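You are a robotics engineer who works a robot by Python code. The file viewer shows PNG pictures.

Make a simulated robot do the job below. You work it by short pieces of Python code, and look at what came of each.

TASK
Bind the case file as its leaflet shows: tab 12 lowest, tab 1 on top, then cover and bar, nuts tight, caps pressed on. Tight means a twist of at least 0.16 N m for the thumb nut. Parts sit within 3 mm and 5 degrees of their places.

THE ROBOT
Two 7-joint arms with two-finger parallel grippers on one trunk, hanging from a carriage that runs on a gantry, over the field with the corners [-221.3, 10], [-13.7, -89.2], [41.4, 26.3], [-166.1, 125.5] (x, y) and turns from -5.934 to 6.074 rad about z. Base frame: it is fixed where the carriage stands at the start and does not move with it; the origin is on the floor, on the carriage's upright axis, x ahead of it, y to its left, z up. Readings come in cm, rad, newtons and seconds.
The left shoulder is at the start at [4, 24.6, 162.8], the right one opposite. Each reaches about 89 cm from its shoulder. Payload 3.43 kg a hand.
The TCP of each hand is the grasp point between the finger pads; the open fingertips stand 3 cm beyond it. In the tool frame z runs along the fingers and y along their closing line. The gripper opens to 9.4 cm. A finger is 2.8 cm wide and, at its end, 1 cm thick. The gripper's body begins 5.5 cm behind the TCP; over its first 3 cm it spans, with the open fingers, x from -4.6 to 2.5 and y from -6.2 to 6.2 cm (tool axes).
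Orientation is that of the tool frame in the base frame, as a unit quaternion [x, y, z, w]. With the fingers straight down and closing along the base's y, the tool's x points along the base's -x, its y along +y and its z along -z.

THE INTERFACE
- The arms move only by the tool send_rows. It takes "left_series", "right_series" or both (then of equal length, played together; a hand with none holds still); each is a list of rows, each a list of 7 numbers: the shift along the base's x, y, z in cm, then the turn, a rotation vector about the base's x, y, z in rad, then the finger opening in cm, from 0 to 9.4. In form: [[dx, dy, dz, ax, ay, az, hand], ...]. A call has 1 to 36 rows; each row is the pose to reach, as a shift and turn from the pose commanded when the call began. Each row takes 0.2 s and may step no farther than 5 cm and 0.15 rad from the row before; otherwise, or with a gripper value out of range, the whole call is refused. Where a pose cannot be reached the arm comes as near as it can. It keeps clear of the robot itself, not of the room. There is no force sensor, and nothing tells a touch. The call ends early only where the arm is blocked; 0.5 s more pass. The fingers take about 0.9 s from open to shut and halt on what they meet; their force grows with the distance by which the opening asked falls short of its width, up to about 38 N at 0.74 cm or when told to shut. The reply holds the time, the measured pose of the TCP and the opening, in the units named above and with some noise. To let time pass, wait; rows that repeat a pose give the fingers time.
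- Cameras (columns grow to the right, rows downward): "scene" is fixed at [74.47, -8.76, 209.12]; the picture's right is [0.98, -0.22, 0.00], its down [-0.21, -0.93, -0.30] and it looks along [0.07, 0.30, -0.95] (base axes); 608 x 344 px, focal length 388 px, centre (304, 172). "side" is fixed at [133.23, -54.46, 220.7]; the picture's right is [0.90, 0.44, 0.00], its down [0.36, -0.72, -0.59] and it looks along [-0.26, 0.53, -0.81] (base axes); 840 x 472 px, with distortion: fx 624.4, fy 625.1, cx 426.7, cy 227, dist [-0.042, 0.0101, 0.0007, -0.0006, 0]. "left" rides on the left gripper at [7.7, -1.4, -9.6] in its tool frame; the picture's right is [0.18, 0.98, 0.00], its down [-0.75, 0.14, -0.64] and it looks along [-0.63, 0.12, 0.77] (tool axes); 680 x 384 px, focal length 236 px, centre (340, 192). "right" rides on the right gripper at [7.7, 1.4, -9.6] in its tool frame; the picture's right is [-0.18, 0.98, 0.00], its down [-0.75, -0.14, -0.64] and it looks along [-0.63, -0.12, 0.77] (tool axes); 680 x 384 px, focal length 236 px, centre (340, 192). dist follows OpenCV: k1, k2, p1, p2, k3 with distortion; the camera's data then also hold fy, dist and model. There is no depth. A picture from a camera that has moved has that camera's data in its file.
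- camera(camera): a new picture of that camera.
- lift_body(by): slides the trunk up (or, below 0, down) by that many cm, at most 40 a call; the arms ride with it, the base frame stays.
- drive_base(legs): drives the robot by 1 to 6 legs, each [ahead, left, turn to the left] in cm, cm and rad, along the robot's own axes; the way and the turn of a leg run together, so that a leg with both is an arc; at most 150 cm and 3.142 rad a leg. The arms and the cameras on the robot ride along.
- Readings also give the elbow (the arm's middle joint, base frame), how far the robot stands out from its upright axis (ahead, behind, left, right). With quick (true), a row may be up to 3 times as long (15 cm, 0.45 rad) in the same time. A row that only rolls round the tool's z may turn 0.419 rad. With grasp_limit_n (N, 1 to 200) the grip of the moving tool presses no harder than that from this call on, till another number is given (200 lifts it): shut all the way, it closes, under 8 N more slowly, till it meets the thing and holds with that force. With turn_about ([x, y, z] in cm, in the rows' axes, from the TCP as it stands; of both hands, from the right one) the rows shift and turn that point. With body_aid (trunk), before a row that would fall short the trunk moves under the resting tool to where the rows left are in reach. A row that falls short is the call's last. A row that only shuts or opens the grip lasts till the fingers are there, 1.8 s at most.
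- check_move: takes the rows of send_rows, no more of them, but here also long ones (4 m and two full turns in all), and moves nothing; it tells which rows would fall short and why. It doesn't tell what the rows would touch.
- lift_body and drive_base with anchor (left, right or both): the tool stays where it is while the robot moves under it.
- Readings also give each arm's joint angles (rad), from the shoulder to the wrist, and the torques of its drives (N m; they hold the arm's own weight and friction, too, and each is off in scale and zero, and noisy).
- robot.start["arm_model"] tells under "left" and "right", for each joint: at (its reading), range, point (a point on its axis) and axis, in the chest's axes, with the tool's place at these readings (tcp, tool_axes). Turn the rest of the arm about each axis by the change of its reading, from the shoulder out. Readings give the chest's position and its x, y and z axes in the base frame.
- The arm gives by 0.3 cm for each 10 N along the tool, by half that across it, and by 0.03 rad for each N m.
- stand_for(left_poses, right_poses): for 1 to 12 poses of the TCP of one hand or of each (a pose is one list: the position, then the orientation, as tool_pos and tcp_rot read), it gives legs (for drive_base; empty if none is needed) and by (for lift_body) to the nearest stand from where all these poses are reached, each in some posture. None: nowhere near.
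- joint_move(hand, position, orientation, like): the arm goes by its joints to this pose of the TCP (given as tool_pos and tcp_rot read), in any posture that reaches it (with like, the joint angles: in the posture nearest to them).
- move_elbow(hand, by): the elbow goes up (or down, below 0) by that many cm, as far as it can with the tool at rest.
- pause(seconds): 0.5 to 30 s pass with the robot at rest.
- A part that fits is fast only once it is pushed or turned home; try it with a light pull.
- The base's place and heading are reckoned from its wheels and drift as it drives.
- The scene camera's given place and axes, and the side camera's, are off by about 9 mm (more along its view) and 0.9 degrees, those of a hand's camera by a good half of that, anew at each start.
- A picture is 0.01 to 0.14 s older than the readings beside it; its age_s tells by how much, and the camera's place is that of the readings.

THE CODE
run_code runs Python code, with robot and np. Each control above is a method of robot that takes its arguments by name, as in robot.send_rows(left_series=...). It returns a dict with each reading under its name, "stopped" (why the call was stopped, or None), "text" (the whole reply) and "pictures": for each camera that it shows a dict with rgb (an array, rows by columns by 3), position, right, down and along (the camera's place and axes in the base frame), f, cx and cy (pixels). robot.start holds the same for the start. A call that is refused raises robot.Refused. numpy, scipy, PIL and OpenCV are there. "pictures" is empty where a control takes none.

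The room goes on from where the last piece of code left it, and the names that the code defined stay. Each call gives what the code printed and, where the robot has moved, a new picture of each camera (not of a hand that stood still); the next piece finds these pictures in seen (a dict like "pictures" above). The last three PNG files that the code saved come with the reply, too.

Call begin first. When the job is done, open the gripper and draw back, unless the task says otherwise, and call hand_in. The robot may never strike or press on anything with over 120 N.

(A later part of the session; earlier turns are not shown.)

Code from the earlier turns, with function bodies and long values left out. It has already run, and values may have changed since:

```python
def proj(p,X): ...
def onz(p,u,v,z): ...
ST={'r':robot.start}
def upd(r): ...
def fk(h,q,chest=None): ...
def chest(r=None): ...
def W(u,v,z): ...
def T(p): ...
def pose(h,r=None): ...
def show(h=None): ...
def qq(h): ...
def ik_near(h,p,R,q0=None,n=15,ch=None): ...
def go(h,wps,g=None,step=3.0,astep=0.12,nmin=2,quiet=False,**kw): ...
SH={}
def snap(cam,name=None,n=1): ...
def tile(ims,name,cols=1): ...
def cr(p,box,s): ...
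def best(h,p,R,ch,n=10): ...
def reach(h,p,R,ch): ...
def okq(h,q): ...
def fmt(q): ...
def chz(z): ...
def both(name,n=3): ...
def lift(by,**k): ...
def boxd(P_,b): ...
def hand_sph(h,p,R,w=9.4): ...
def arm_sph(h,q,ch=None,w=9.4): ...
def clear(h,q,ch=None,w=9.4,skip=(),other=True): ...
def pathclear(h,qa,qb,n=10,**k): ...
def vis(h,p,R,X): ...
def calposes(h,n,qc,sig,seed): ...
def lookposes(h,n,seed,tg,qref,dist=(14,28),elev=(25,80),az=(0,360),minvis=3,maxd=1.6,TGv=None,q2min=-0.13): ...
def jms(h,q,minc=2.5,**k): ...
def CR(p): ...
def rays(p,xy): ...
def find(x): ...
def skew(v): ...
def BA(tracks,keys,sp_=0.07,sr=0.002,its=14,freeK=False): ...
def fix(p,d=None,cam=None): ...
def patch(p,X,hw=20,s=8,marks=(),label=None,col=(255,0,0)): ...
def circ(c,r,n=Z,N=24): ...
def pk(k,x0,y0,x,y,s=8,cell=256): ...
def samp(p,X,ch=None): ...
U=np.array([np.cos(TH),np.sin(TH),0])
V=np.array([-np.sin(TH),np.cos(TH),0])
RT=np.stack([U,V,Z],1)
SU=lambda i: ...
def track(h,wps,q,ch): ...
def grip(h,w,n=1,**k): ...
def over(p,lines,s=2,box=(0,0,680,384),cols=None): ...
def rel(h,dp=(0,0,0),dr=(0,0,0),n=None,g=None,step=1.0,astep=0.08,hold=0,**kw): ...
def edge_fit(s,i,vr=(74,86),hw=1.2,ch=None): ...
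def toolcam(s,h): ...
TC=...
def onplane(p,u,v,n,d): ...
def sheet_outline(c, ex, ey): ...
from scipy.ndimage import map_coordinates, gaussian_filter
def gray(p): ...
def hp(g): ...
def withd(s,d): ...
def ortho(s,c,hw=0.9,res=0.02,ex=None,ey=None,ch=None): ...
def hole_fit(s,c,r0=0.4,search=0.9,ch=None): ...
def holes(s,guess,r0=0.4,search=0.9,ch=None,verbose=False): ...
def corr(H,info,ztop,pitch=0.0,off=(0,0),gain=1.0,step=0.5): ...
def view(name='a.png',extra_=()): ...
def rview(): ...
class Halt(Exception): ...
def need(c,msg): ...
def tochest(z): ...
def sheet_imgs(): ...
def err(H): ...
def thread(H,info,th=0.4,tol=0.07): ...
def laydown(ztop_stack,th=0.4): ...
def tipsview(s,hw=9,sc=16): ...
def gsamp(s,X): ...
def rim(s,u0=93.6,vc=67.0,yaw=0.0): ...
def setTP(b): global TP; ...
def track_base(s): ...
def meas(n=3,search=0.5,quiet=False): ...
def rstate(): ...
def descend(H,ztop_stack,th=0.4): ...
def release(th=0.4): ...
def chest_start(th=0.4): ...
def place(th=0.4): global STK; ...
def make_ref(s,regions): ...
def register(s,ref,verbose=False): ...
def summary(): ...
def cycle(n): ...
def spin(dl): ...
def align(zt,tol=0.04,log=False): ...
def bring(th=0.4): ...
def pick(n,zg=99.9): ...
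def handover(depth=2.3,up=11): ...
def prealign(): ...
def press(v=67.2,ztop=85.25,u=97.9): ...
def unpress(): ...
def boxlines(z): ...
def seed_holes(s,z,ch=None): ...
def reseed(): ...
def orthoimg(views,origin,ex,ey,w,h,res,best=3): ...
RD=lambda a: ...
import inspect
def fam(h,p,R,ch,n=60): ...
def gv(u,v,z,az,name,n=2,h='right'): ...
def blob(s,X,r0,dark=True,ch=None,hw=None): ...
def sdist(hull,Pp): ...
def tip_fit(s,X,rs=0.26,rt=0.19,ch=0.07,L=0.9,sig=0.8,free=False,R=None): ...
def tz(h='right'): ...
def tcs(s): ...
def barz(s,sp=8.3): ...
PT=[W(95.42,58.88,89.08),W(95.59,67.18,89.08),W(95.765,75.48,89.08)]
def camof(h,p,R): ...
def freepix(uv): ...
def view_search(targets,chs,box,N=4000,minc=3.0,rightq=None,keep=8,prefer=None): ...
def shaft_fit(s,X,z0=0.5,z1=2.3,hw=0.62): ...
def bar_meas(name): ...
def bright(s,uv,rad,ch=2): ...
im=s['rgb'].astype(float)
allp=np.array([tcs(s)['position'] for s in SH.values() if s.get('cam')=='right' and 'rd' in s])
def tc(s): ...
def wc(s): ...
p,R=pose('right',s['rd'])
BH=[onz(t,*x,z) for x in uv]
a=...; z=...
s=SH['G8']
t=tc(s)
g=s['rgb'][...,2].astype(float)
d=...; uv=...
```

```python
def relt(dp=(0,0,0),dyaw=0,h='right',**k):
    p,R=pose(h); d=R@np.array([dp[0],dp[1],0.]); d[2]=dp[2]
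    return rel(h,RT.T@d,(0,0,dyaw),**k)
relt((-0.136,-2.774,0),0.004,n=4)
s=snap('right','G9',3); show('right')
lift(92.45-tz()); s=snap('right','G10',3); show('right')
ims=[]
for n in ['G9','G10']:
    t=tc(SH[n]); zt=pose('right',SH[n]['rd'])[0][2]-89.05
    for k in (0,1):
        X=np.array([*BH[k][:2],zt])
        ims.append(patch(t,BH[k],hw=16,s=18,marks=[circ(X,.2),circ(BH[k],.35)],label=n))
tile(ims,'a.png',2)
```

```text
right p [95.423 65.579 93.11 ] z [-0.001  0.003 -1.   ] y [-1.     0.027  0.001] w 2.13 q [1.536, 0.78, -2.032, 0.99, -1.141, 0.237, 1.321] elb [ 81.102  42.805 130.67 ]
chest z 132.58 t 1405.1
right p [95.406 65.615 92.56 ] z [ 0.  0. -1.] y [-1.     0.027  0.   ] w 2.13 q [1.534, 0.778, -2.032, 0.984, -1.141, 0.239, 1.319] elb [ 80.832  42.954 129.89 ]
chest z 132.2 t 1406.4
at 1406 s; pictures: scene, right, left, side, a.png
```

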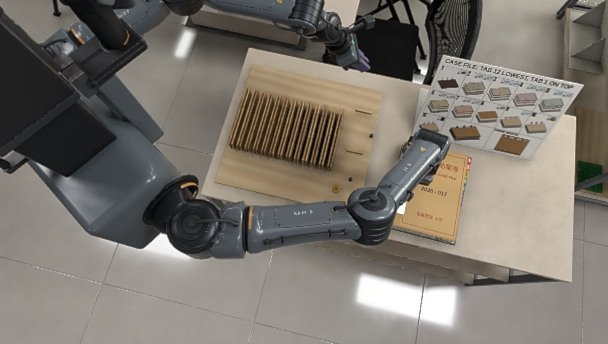

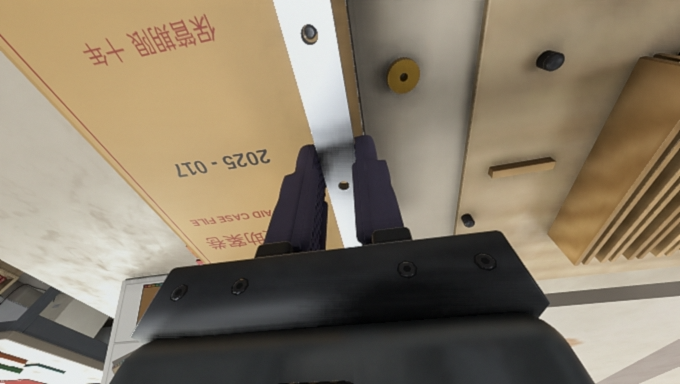

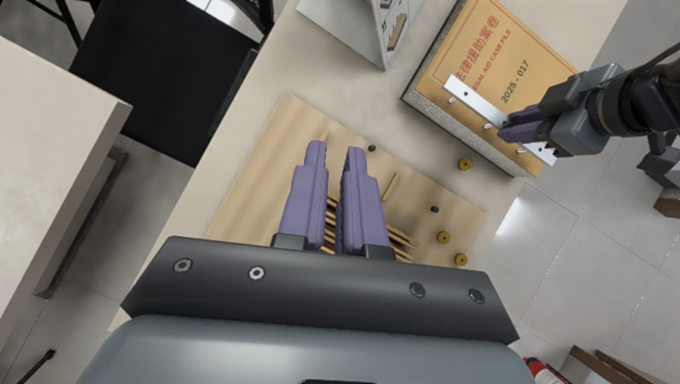

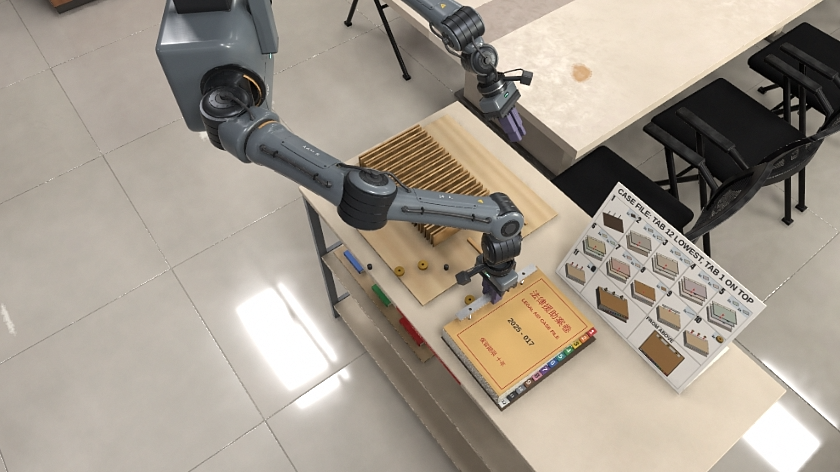

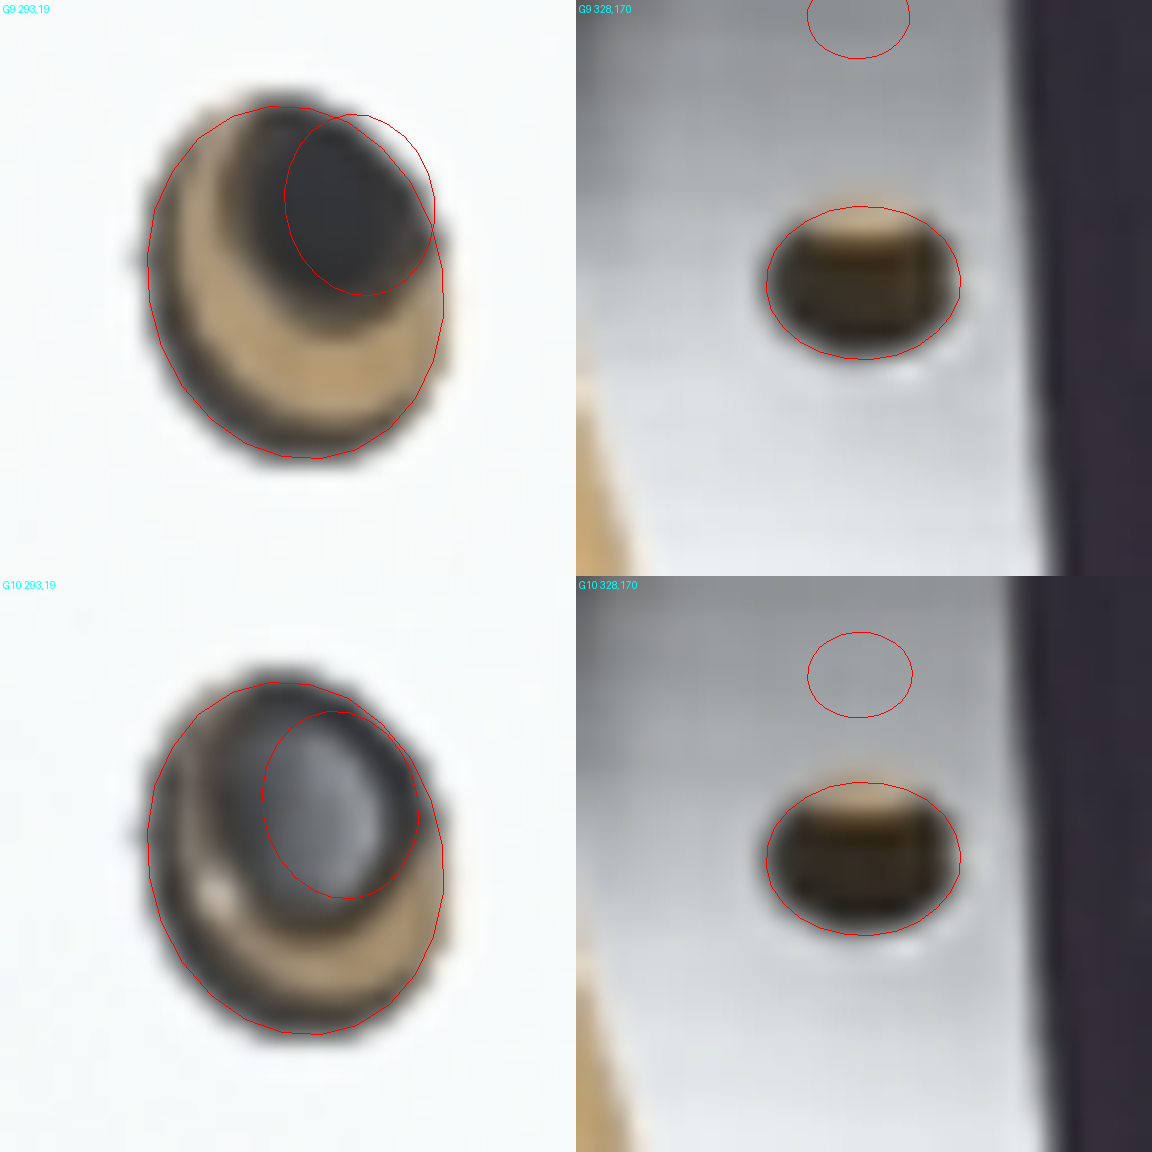

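```python
relt((0.0,-0.05,0),0.003,n=2)
s=snap('right','G11',3); show('right')
def holeview(ns):
    ims=[]
    for n in ns:
        t=tc(SH[n]); zt=pose('right',SH[n]['rd'])[0][2]-89.05
        X=np.array([*BH[0][:2],zt])
        ims.append(patch(t,BH[0],hw=16,s=18,marks=[circ(X,.2),circ(X+[0,0,.07],.265),circ(BH[0],.35)],label=n))
    tile(ims,'a.png',len(ns))
holeview(['G10','G11'])
```

```text
right p [95.446 65.623 92.53 ] z [ 0.001  0.002 -1.   ] y [-1.     0.016 -0.001] w 2.13 q [1.534, 0.777, -2.035, 0.981, -1.14, 0.241, 1.311] elb [ 80.823  43.182 129.57 ]
chest z 132.2 t 1407.7
at 1408 s; pictures: scene, side, a.png
```

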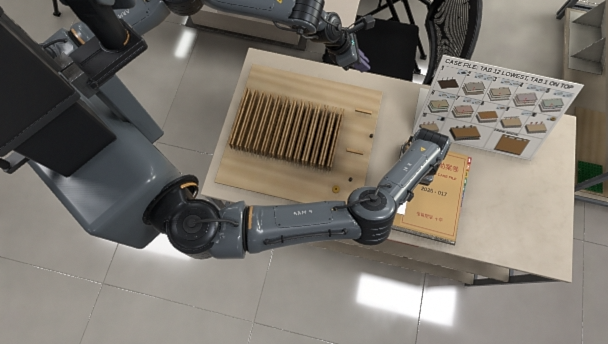

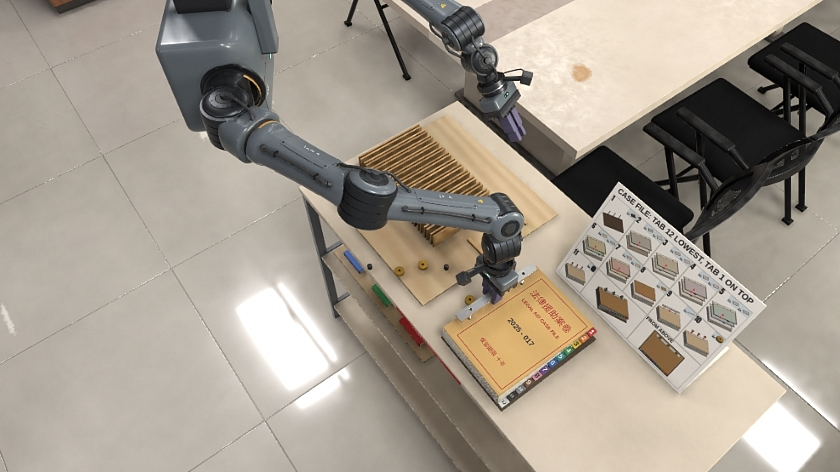

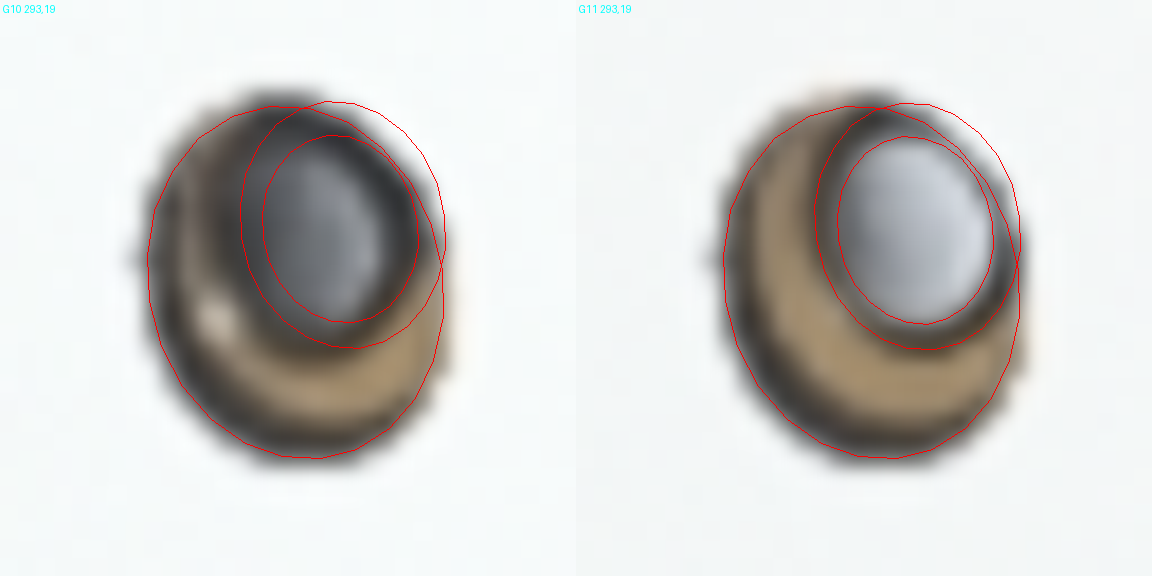

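```python
def redline(s,y0,xs=np.arange(8.5,0.5,-0.25),hw=0.7):
    t=tc(s); z=pose('right',s['rd'])[0][2]-85.75; g=s['rgb'][...,1].astype(float); out=[]
    for x in xs:
        ys=np.arange(y0-hw,y0+hw,.005); uv=proj(t,np.c_[np.full_like(ys,x),ys,np.full_like(ys,z)]); v=map_coordinates(g,[uv[:,1]-.5,uv[:,0]-.5],order=3)
        v=gaussian_filter(v,6); d=v-gaussian_filter(v,40); i=d[20:-20].argmin()+20
        if d[i]<-10 and v[i]>60 and v.min()>60: out.append((x,ys[i]))
    out=np.array(out); co=np.polyfit(out[:,0],out[:,1],1); return co,np.std(out[:,1]-np.polyval(co,out[:,0])),len(out)
for n,y0 in [('G7',-4.6),('G8',-4.6),('G9',-1.9),('G10',-1.9),('G11',-1.9)]:
    s=SH[n]; print(n,s['rd']['right_tcp_rot'],end=' ')
    try: print(redline(s,y0))
    except Exception as e: print('x',e)
ims=[]
for n in ['G8','G11']:
    s=SH[n]; t=tc(s); z=pose('right',s['rd'])[0][2]-85.75
    ims.append(orthoimg([t],np.array([-16,-22,z]),np.array([1.,0,0]),np.array([0,1.,0]),26,25,0.03,best=1))
tile(ims,'a.png',2)
```

```text
G7 [-0.527, 0.85, 0.0, 0.001] (array([ 0.013, -4.61 ]), np.float64(0.003257039135695348), 32)
G8 [-0.522, 0.853, 0.001, 0.001] (array([ 0.005, -4.703]), np.float64(0.0026092173651175066), 32)
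G9 [-0.522, 0.853, 0.001, 0.001] (array([ 0.002, -2.345]), np.float64(0.010030308783995972), 30)
G10 [-0.522, 0.853, 0.0, 0.0] (array([ 0.002, -2.222]), np.float64(0.009813808598299133), 30)
G11 [-0.527, 0.85, 0.0, 0.001] (array([ 0.002, -2.217]), np.float64(0.009996594402173811), 30)
at 1408 s; pictures: a.png
```

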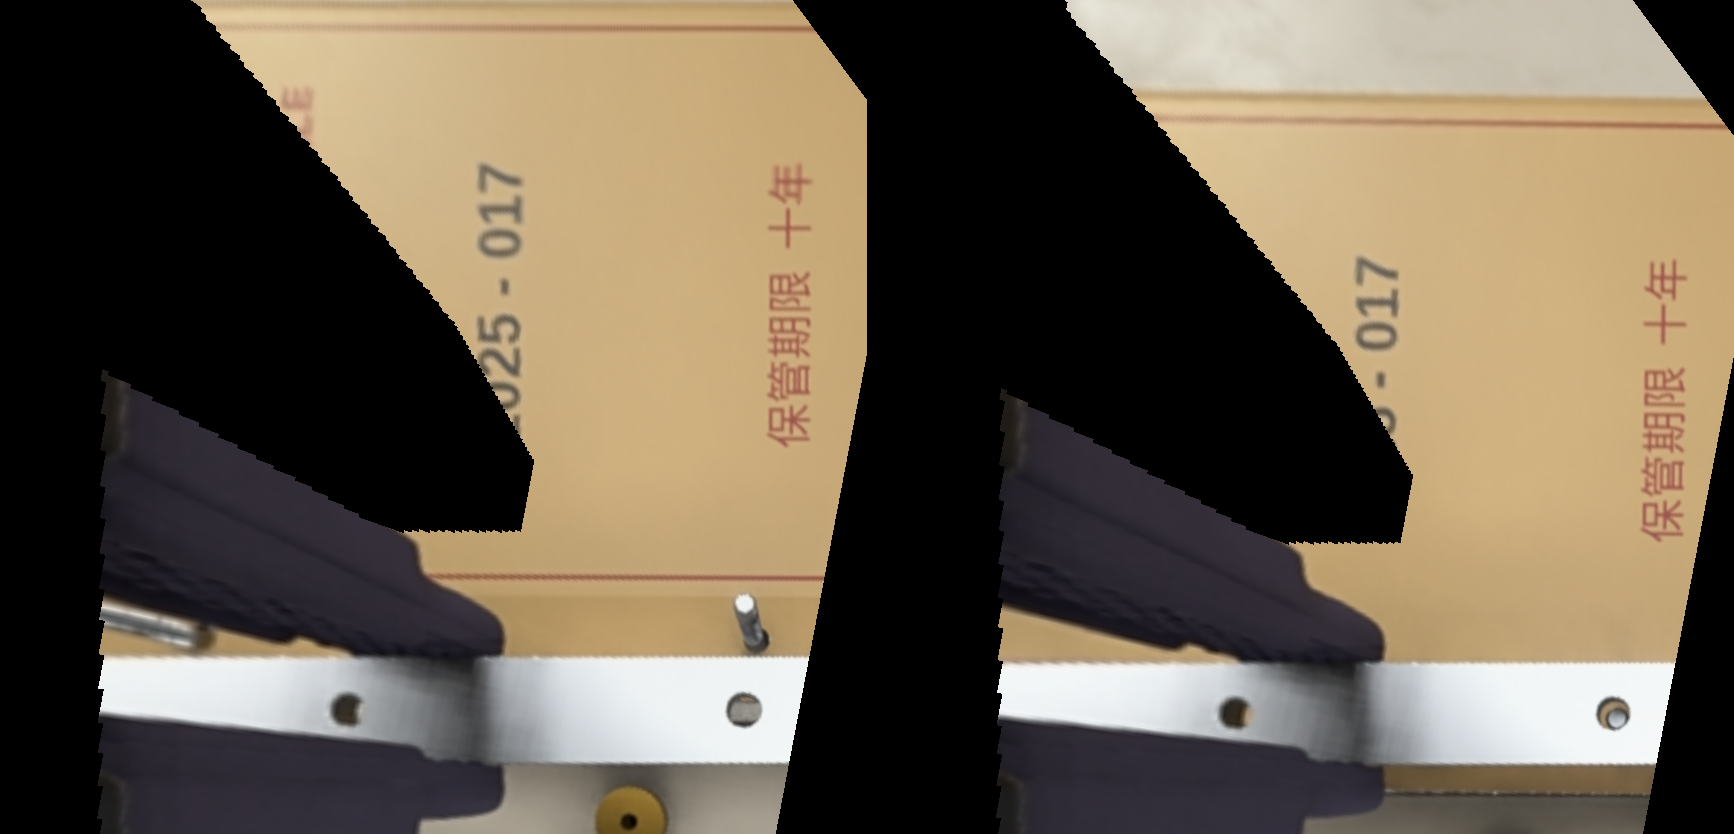

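```python
for n,y0 in [('G7',-21.1),('G8',-21.2),('G9',-18.4),('G10',-18.3),('G11',-18.3)]:
    s=SH[n]; r=s['rd']; ch=(np.array(r['chest position']),chest()[1])
    Rq=fk('right',np.array(r['right_joint angles']),ch)[1]; x=T(Rq[:,0])
    Rp=CR(s); xp=T(Rp@np.linalg.inv(np.c_[TC['right']['right'],TC['right']['down'],TC['right']['along']])@[1,0,0])
    print(n,'fk yaw',round(np.arctan2(x[0],-x[1]),4),'cam yaw',round(np.arctan2(xp[0],-xp[1]),4),end=' ')
    try: co,e,m=redline(s,y0,xs=np.arange(9,-5,-.25),hw=0.55); print(co.round(4).tolist(),round(e,3),m)
    except Exception as e: print('x',e)
```

```text
G7 fk yaw -0.0162 cam yaw -0.0156 [0.0111, -20.9549] 0.005 51
G8 fk yaw -0.0245 cam yaw -0.0226 [0.0023, -21.1693] 0.003 51
G9 fk yaw -0.0243 cam yaw -0.0234 [0.0038, -18.2775] 0.004 56
G10 fk yaw -0.0256 cam yaw -0.0234 [0.0048, -18.4043] 0.004 56
G11 fk yaw -0.0189 cam yaw -0.0147 [0.0144, -18.3565] 0.003 56
at 1408 s; pictures: none, as the robot has not moved
```

```python
relt((0.0,-0.06,0),-0.004,n=2)
s=snap('right','G12',3); show('right')
print(redline(s,-18.3,xs=np.arange(9,-5,-.25),hw=0.55))
holeview(['G11','G12'])
```

```text
right p [95.598 65.629 92.54 ] z [ 0.  0. -1.] y [-1.     0.027  0.   ] w 2.13 q [1.532, 0.775, -2.033, 0.976, -1.141, 0.243, 1.314] elb [ 81.065  42.954 129.91 ]
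chest z 132.2 t 1408.9
(array([  0.006, -18.264]), np.float64(0.004588668803002051), 56)
at 1409 s; pictures: scene, side, a.png
```

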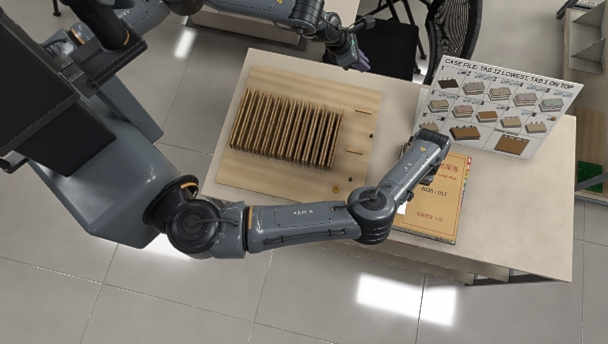

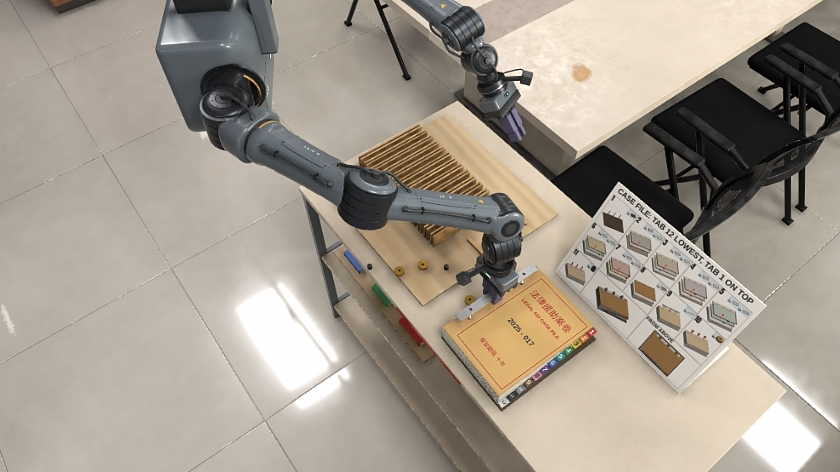

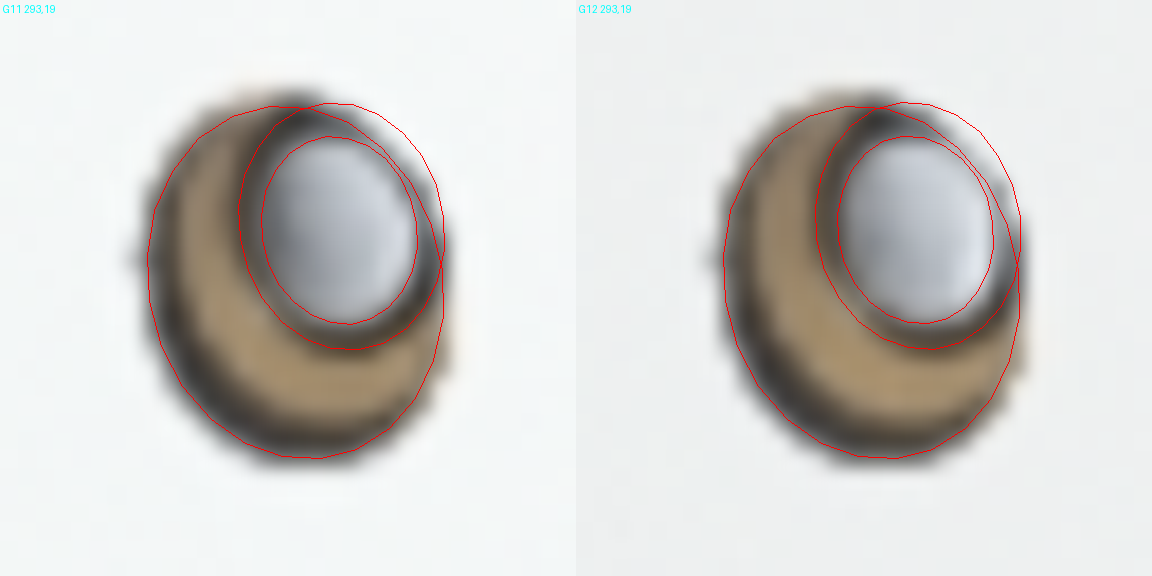

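```python
def edgey(s):
    t=tc(s); g=s['rgb'][...,2].astype(float); out=[]
    for x,y0 in [(7.5,-1.16),(7.5,1.06),(-6,-1.16)]:
        ys=np.arange(y0-.3,y0+.3,.005); uv=proj(t,np.c_[np.full_like(ys,x),ys,np.full_like(ys,BH[0][2])]); v=map_coordinates(g,[uv[:,1]-.5,uv[:,0]-.5],order=3)
        d=np.abs(np.gradient(gaussian_filter(v,6))); out.append(ys[d.argmax()])
    return np.round(out,3)
print(edgey(SH['G12']),ST['r']['right_joint torques'])
ims=[]
for i,d in enumerate([0.65,0.5]):
    lift(-d); s=snap('right',f'G{13+i}',2); show('right'); print(edgey(s),ST['r']['right_joint torques'])
    t=tc(s); ims+= [patch(t,BH[k],hw=16,s=12,marks=[circ(BH[k],.35)]) for k in (0,1)]
tile(ims,'a.png',4)
```

```text
[-1.175  1.06  -1.155] [18.86, 0.47, 7.84, -1.64, 0.07, 0.01, -0.01]
right p [95.469 65.645 91.91 ] z [ 0.002 -0.001 -1.   ] y [-1.     0.025 -0.002] w 2.13 q [1.532, 0.773, -2.032, 0.972, -1.143, 0.243, 1.311] elb [ 81.117  42.845 129.08 ]
chest z 131.5 t 1410.2
[-1.17   1.065 -1.15 ] [18.89, 0.83, 7.93, -1.64, 0.1, -0.08, 0.02]
right p [95.579 65.554 91.39 ] z [ 0.002 -0.001 -1.   ] y [-1.     0.025 -0.002] w 2.13 q [1.532, 0.773, -2.033, 0.974, -1.141, 0.243, 1.314] elb [ 80.836  43.155 128.59 ]
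chest z 130.99 t 1411.5
[-1.17   1.065 -1.145] [18.9, 0.48, 7.81, -1.63, 0.07, 0.03, 0.0]
at 1411 s; pictures: scene, right, left, side, a.png
```

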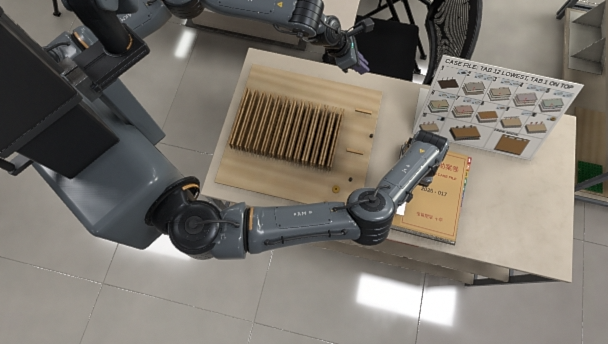

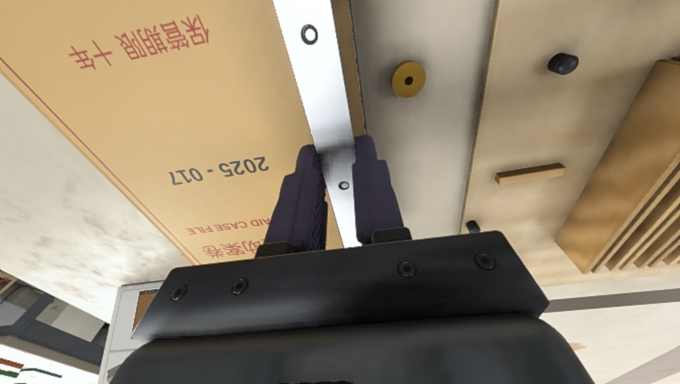

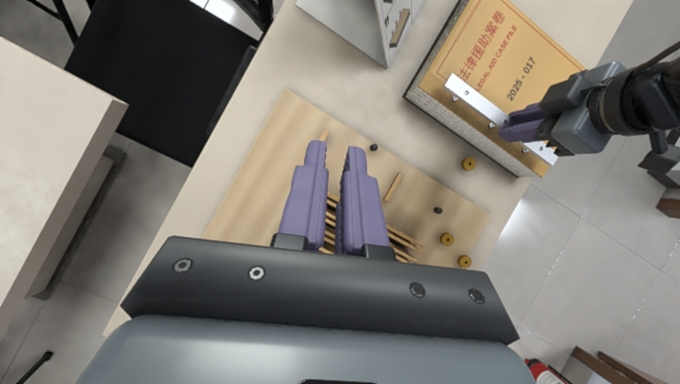

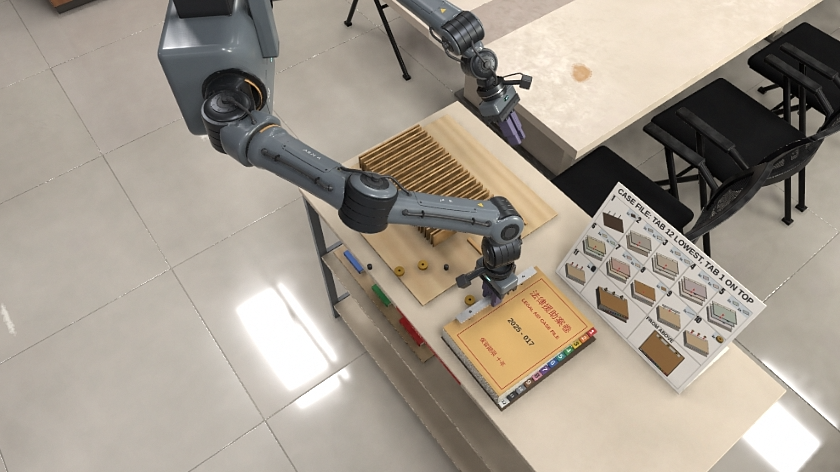

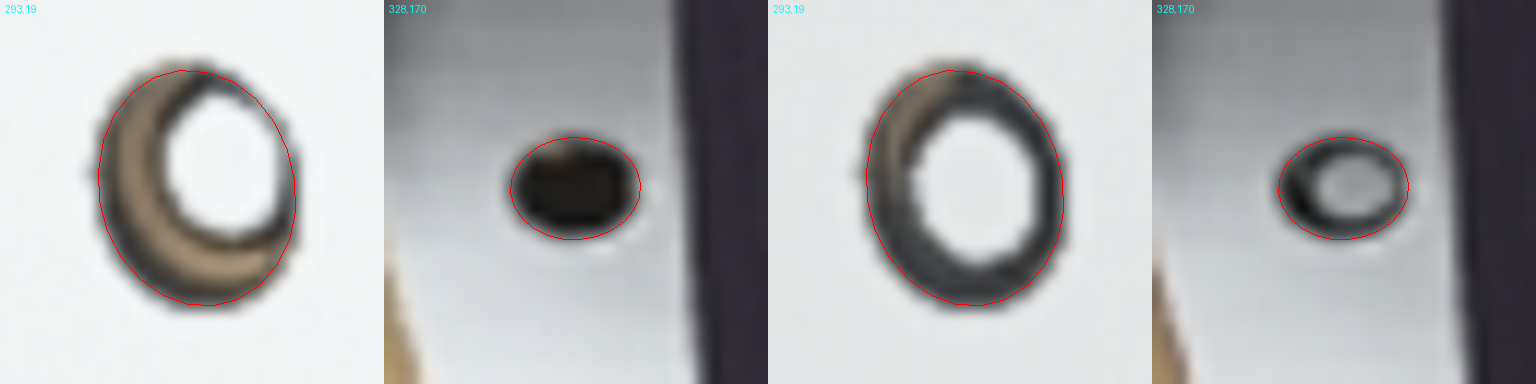

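```python
ims=[]
for i,d in enumerate([0.9,0.9,0.6,0.3]):
    lift(-d); s=snap('right',f'G{15+i}',1); show('right'); e=edgey(s); tq=np.array(ST['r']['right_joint torques']); print(e,tq)
    t=tc(s); ims+= [patch(t,BH[k],hw=24,s=8,marks=[circ(BH[k],.35)]) for k in (0,1)]
    if abs(pose('right')[1][2,0])>0.012 or abs(pose('right')[1][2,1])>0.012 or tq[0]<16.5: print('load'); break
tile(ims,'a.png',4)
```

```text
right p [95.587 65.491 90.43 ] z [ 0.002 -0.001 -1.   ] y [-1.     0.025 -0.002] w 2.13 q [1.532, 0.773, -2.037, 0.974, -1.138, 0.244, 1.316] elb [ 81.107  43.029 127.63 ]
chest z 130.1 t 1412.8
[-1.18   1.065 -1.155] [18.83  0.46  7.85 -1.52  0.06  0.01  0.  ]
right p [95.701 65.623 89.52 ] z [ 0.002 -0.001 -1.   ] y [-1.     0.025 -0.002] w 2.13 q [1.538, 0.771, -2.042, 0.976, -1.138, 0.248, 1.318] elb [ 80.973  43.054 126.85 ]
chest z 129.26 t 1414.1
[-1.17   1.065 -1.15 ] [18.78  0.26  7.76 -1.64  0.07  0.    0.01]
right p [95.617 65.638 89.   ] z [-0.001  0.01  -1.   ] y [-1.     0.025  0.001] w 2.13 q [1.538, 0.782, -2.037, 0.986, -1.133, 0.246, 1.318] elb [ 81.389  42.831 126.28 ]
chest z 128.58 t 1415.3
[-1.135  1.065 -1.155] [17.26  0.73  6.85 -1.5  -0.06 -0.36  0.06]
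right p [95.6   65.719 88.94 ] z [-0.002  0.011 -1.   ] y [-1.     0.025  0.003] w 2.13 q [1.541, 0.784, -2.033, 0.988, -1.138, 0.246, 1.314] elb [ 81.258  42.735 126.19 ]
chest z 128.3 t 1416.5
[-1.13   1.065 -1.155] [15.48  0.45  5.5  -1.75  0.56 -0.94  0.01]
load
at 1417 s; pictures: scene, right, left, side, a.png
```

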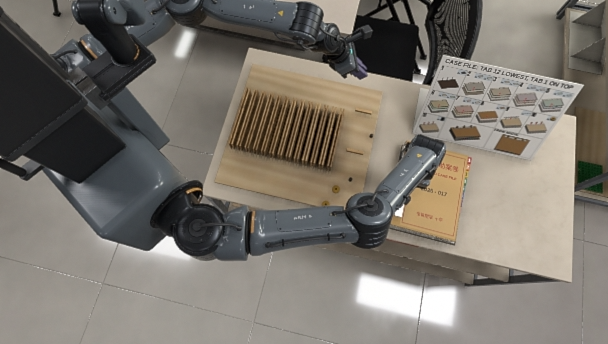

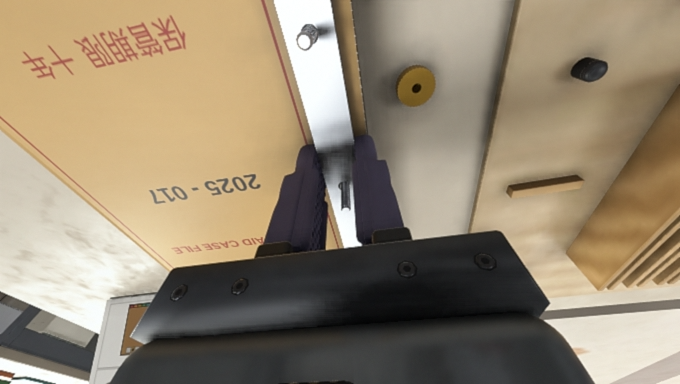

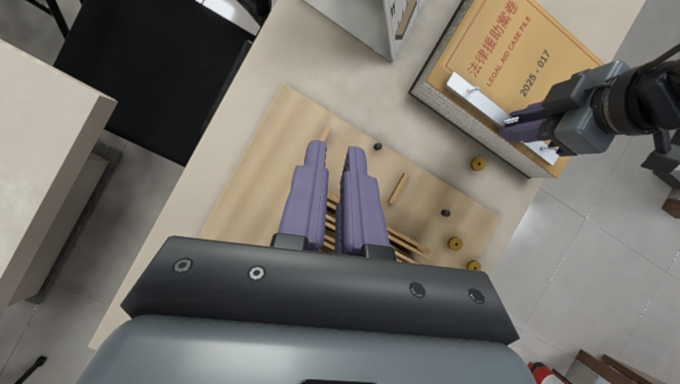

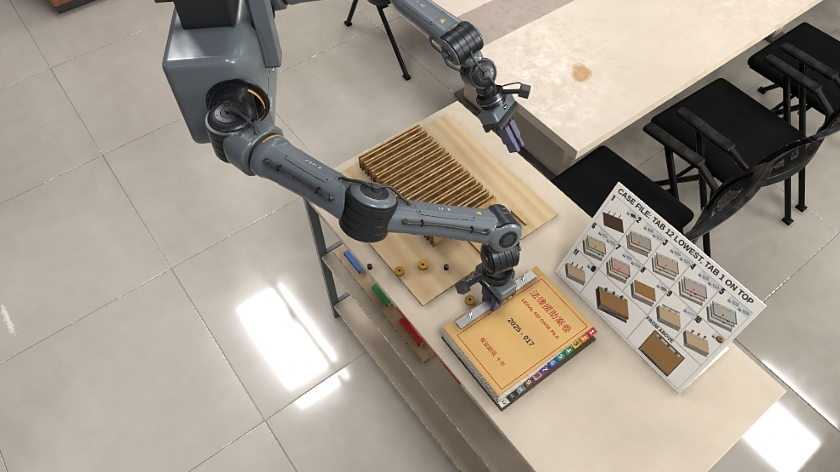

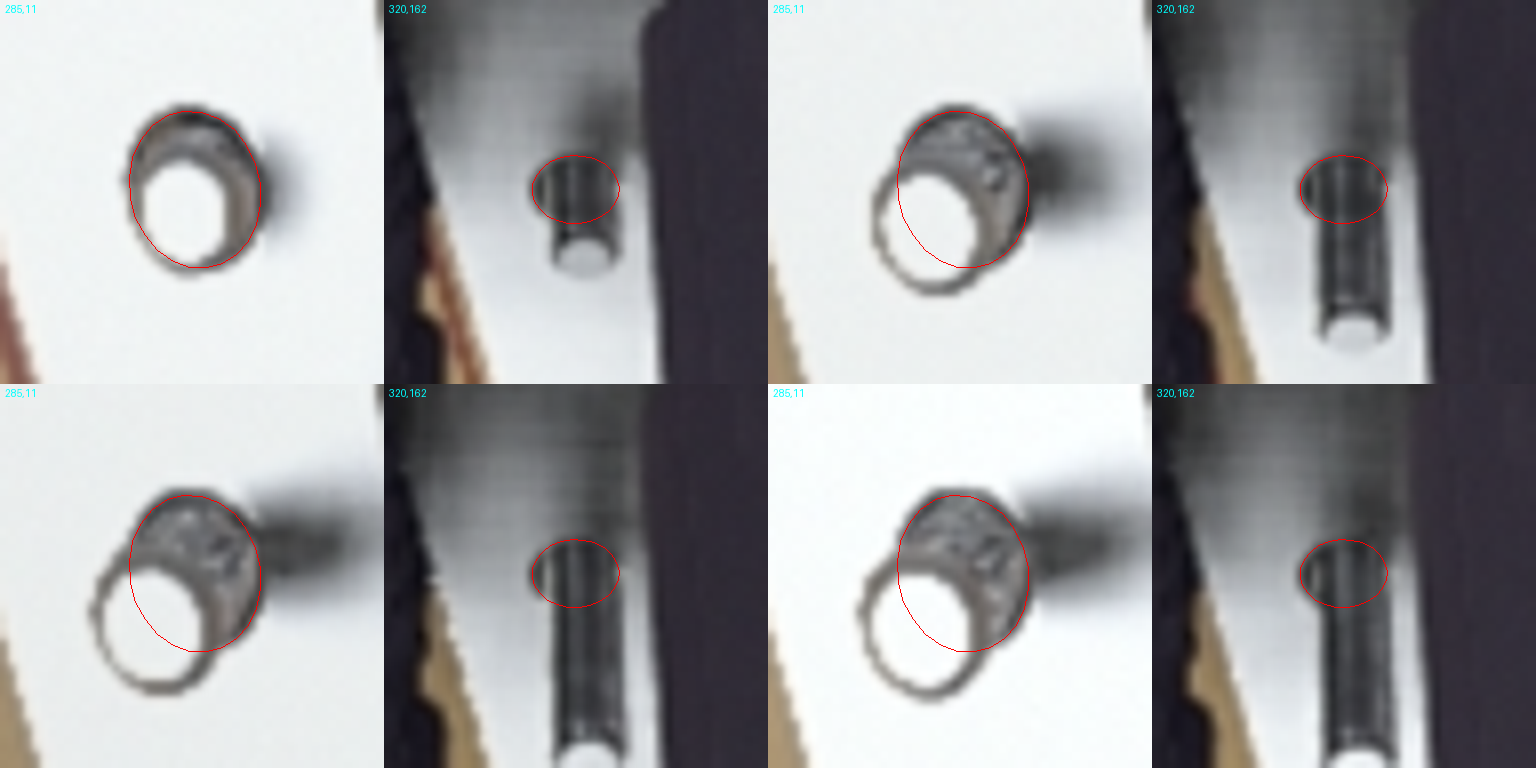

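```python
lift(0.3); print(ST['r']['right_joint torques'])
grip('right',4.5); lift(5.0); show('right')
VS=[(95.6,66,93.8,-90),(95.7,73,93.8,-90),(95.5,60,93.8,-90),(90,66,93.5,-135),(86,66,92,-175),(84,72,90,-178)]
for i,(u,v,z,az) in enumerate(VS):
    s=gv(u,v,z,az,f'H{i}')
tile([cr(SH[f'H{i}'],(0,0,680,290),1.4) for i in range(6)],'a.png',2)
show('right')
```

```text
[17.96, -0.06, 7.32, -1.95, 0.2, -0.2, 0.02]
right p [95.653 65.7   94.02 ] z [ 0.002 -0.001 -1.   ] y [-1.     0.023 -0.002] w 4.55 q [1.541, 0.771, -2.046, 0.976, -1.14, 0.25, 1.319] elb [ 80.81   43.187 131.38 ]
chest z 133.37 t 1419.3
right p [84.203 72.193 90.1  ] z [-0.003  0.005 -1.   ] y [-0.038  0.999  0.005] w 4.55 q [1.302, 0.674, -1.653, 1.098, -1.248, -0.07, 2.985] elb [ 79.153  45.731 125.92 ]
chest z 133.68 t 1430.1
at 1430 s; pictures: scene, right, left, side, a.png
```

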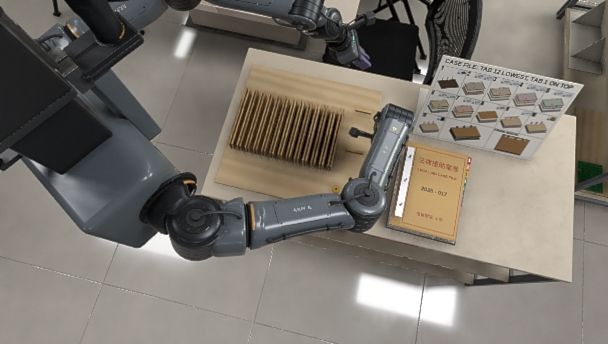

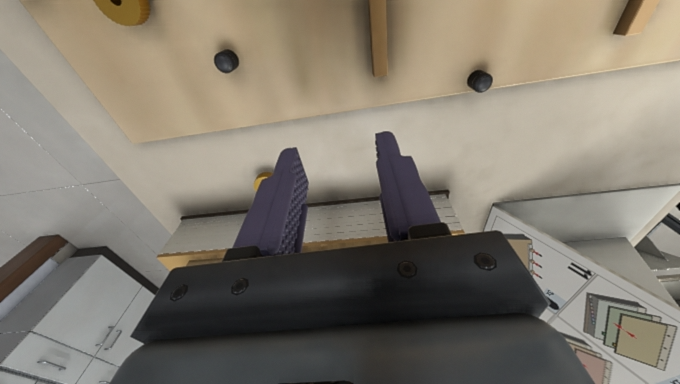

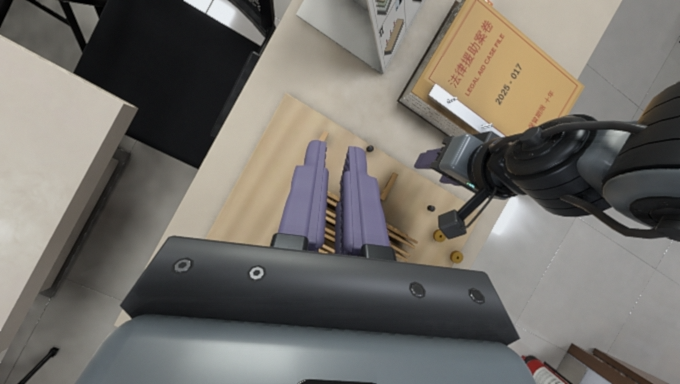

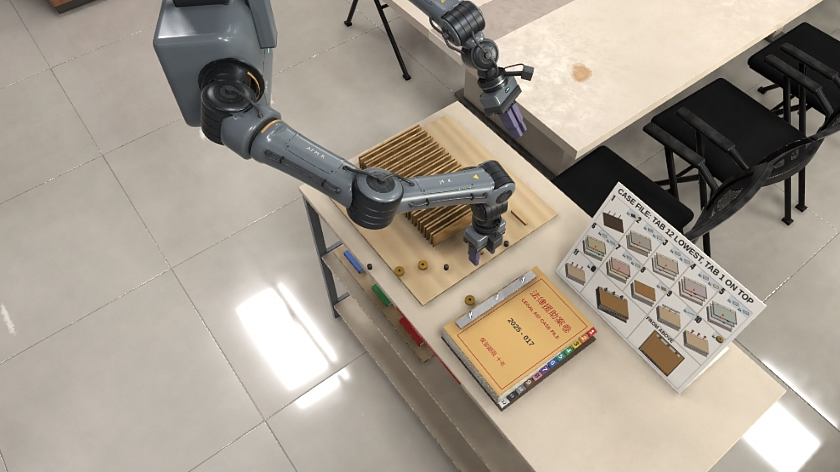

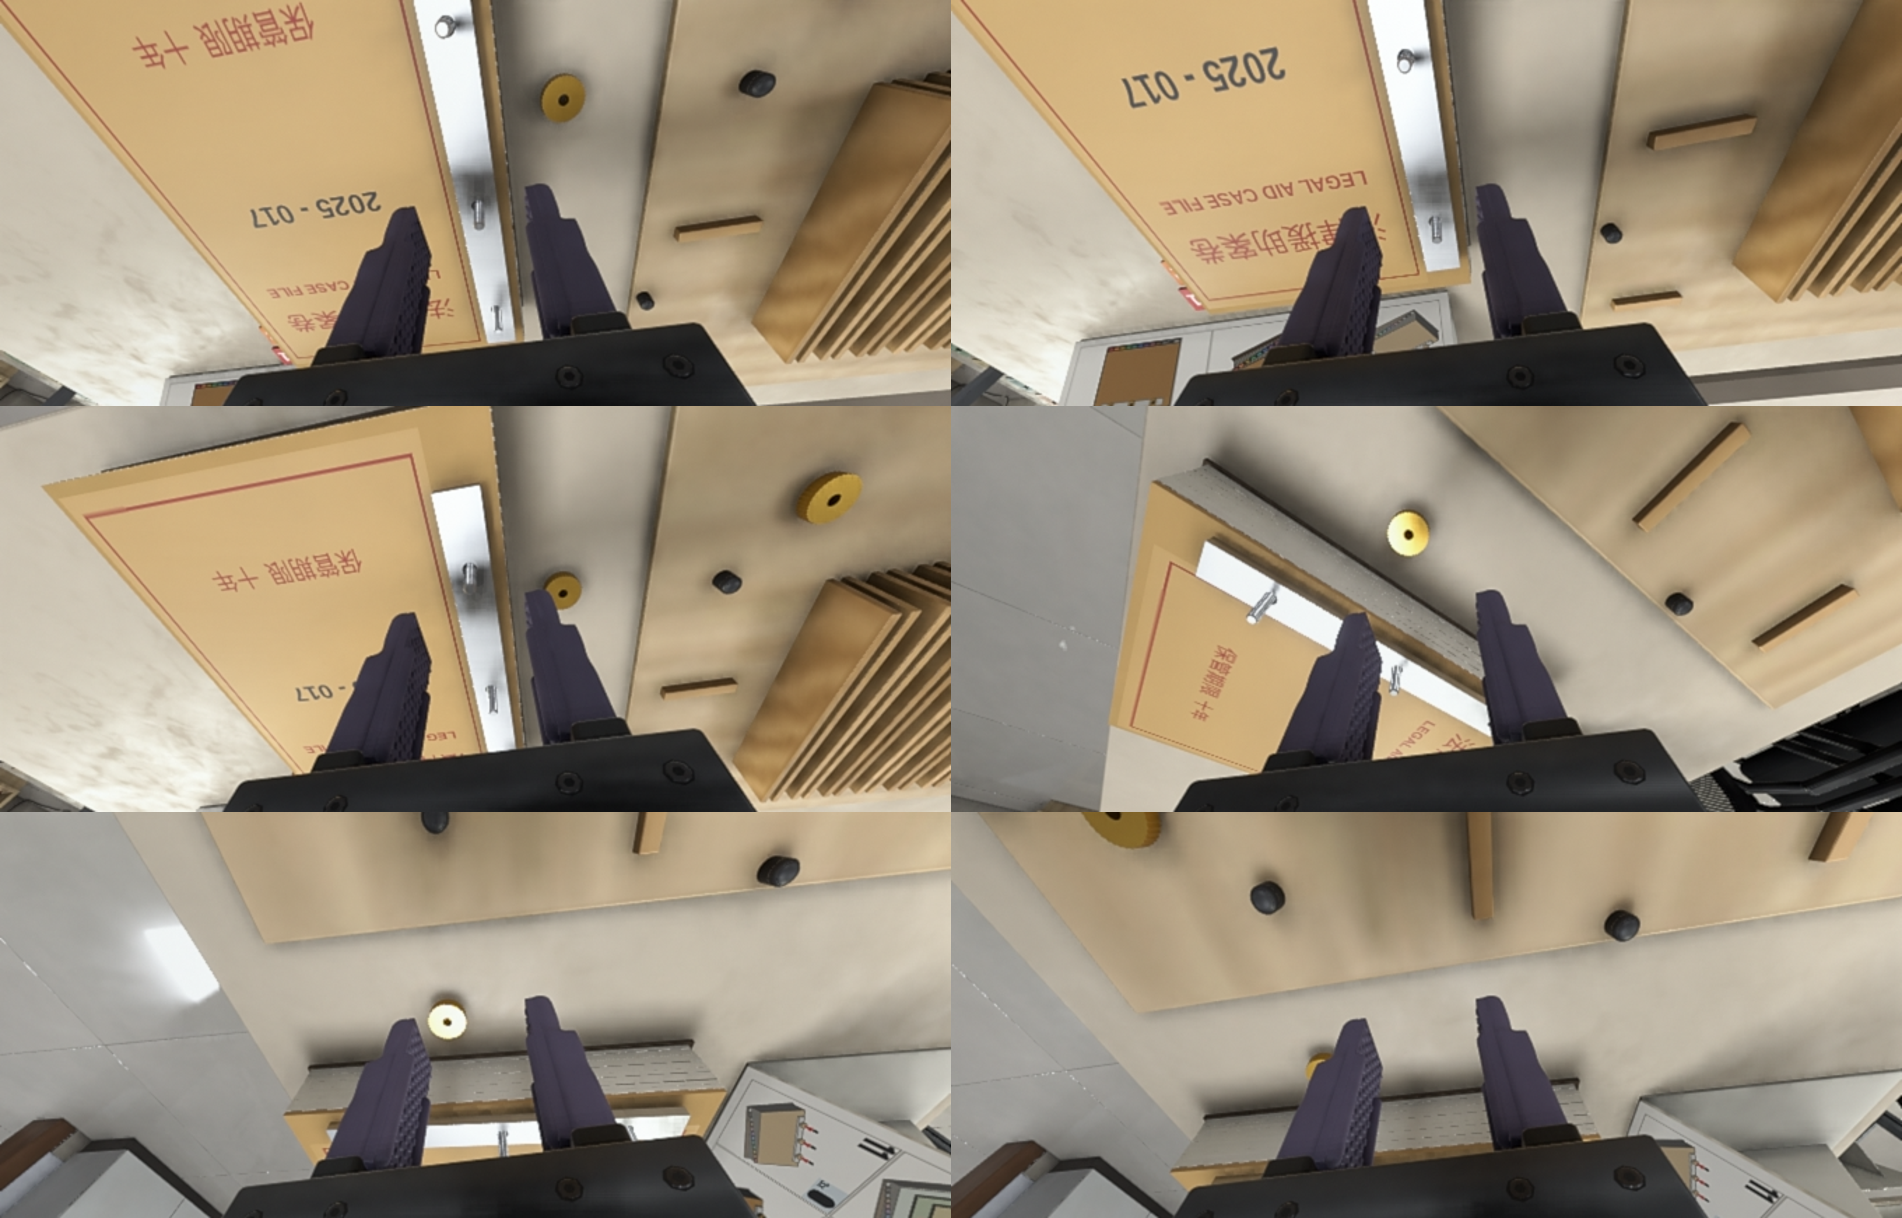

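```python
def barbox(zt,zb):
    d=np.array([0.021,1,0]); n=np.array([1,-0.021,0]); c=np.array([95.59,67.2,0])
    P_=lambda a,b,z:W(*(c+a*d+b*n+[0,0,z]))
    return [np.array([P_(-12.05,-1.11,z),P_(-12.05,1.11,z),P_(12.05,1.11,z),P_(12.05,-1.11,z),P_(-12.05,-1.11,z)]) for z in (zt,zb)]
tile([cr(SH['H3'],(130,40,300,170),5),cr(SH['H4'],(380,170,550,300),5),cr(SH['H4'],(180,170,350,300),5),cr(SH['H1'],(260,110,430,240),5)],'a.png',2)
tile([over(SH['H3'],barbox(86.4,85.8),5,(130,40,300,170)),over(SH['H4'],barbox(86.4,85.8),5,(380,170,550,300)),over(SH['H2'],barbox(86.4,85.8),5,(250,20,420,150)),over(SH['H1'],barbox(86.4,85.8),5,(260,110,430,240))],'b.png',2)
```

```text
at 1430 s; pictures: a.png, b.png
```

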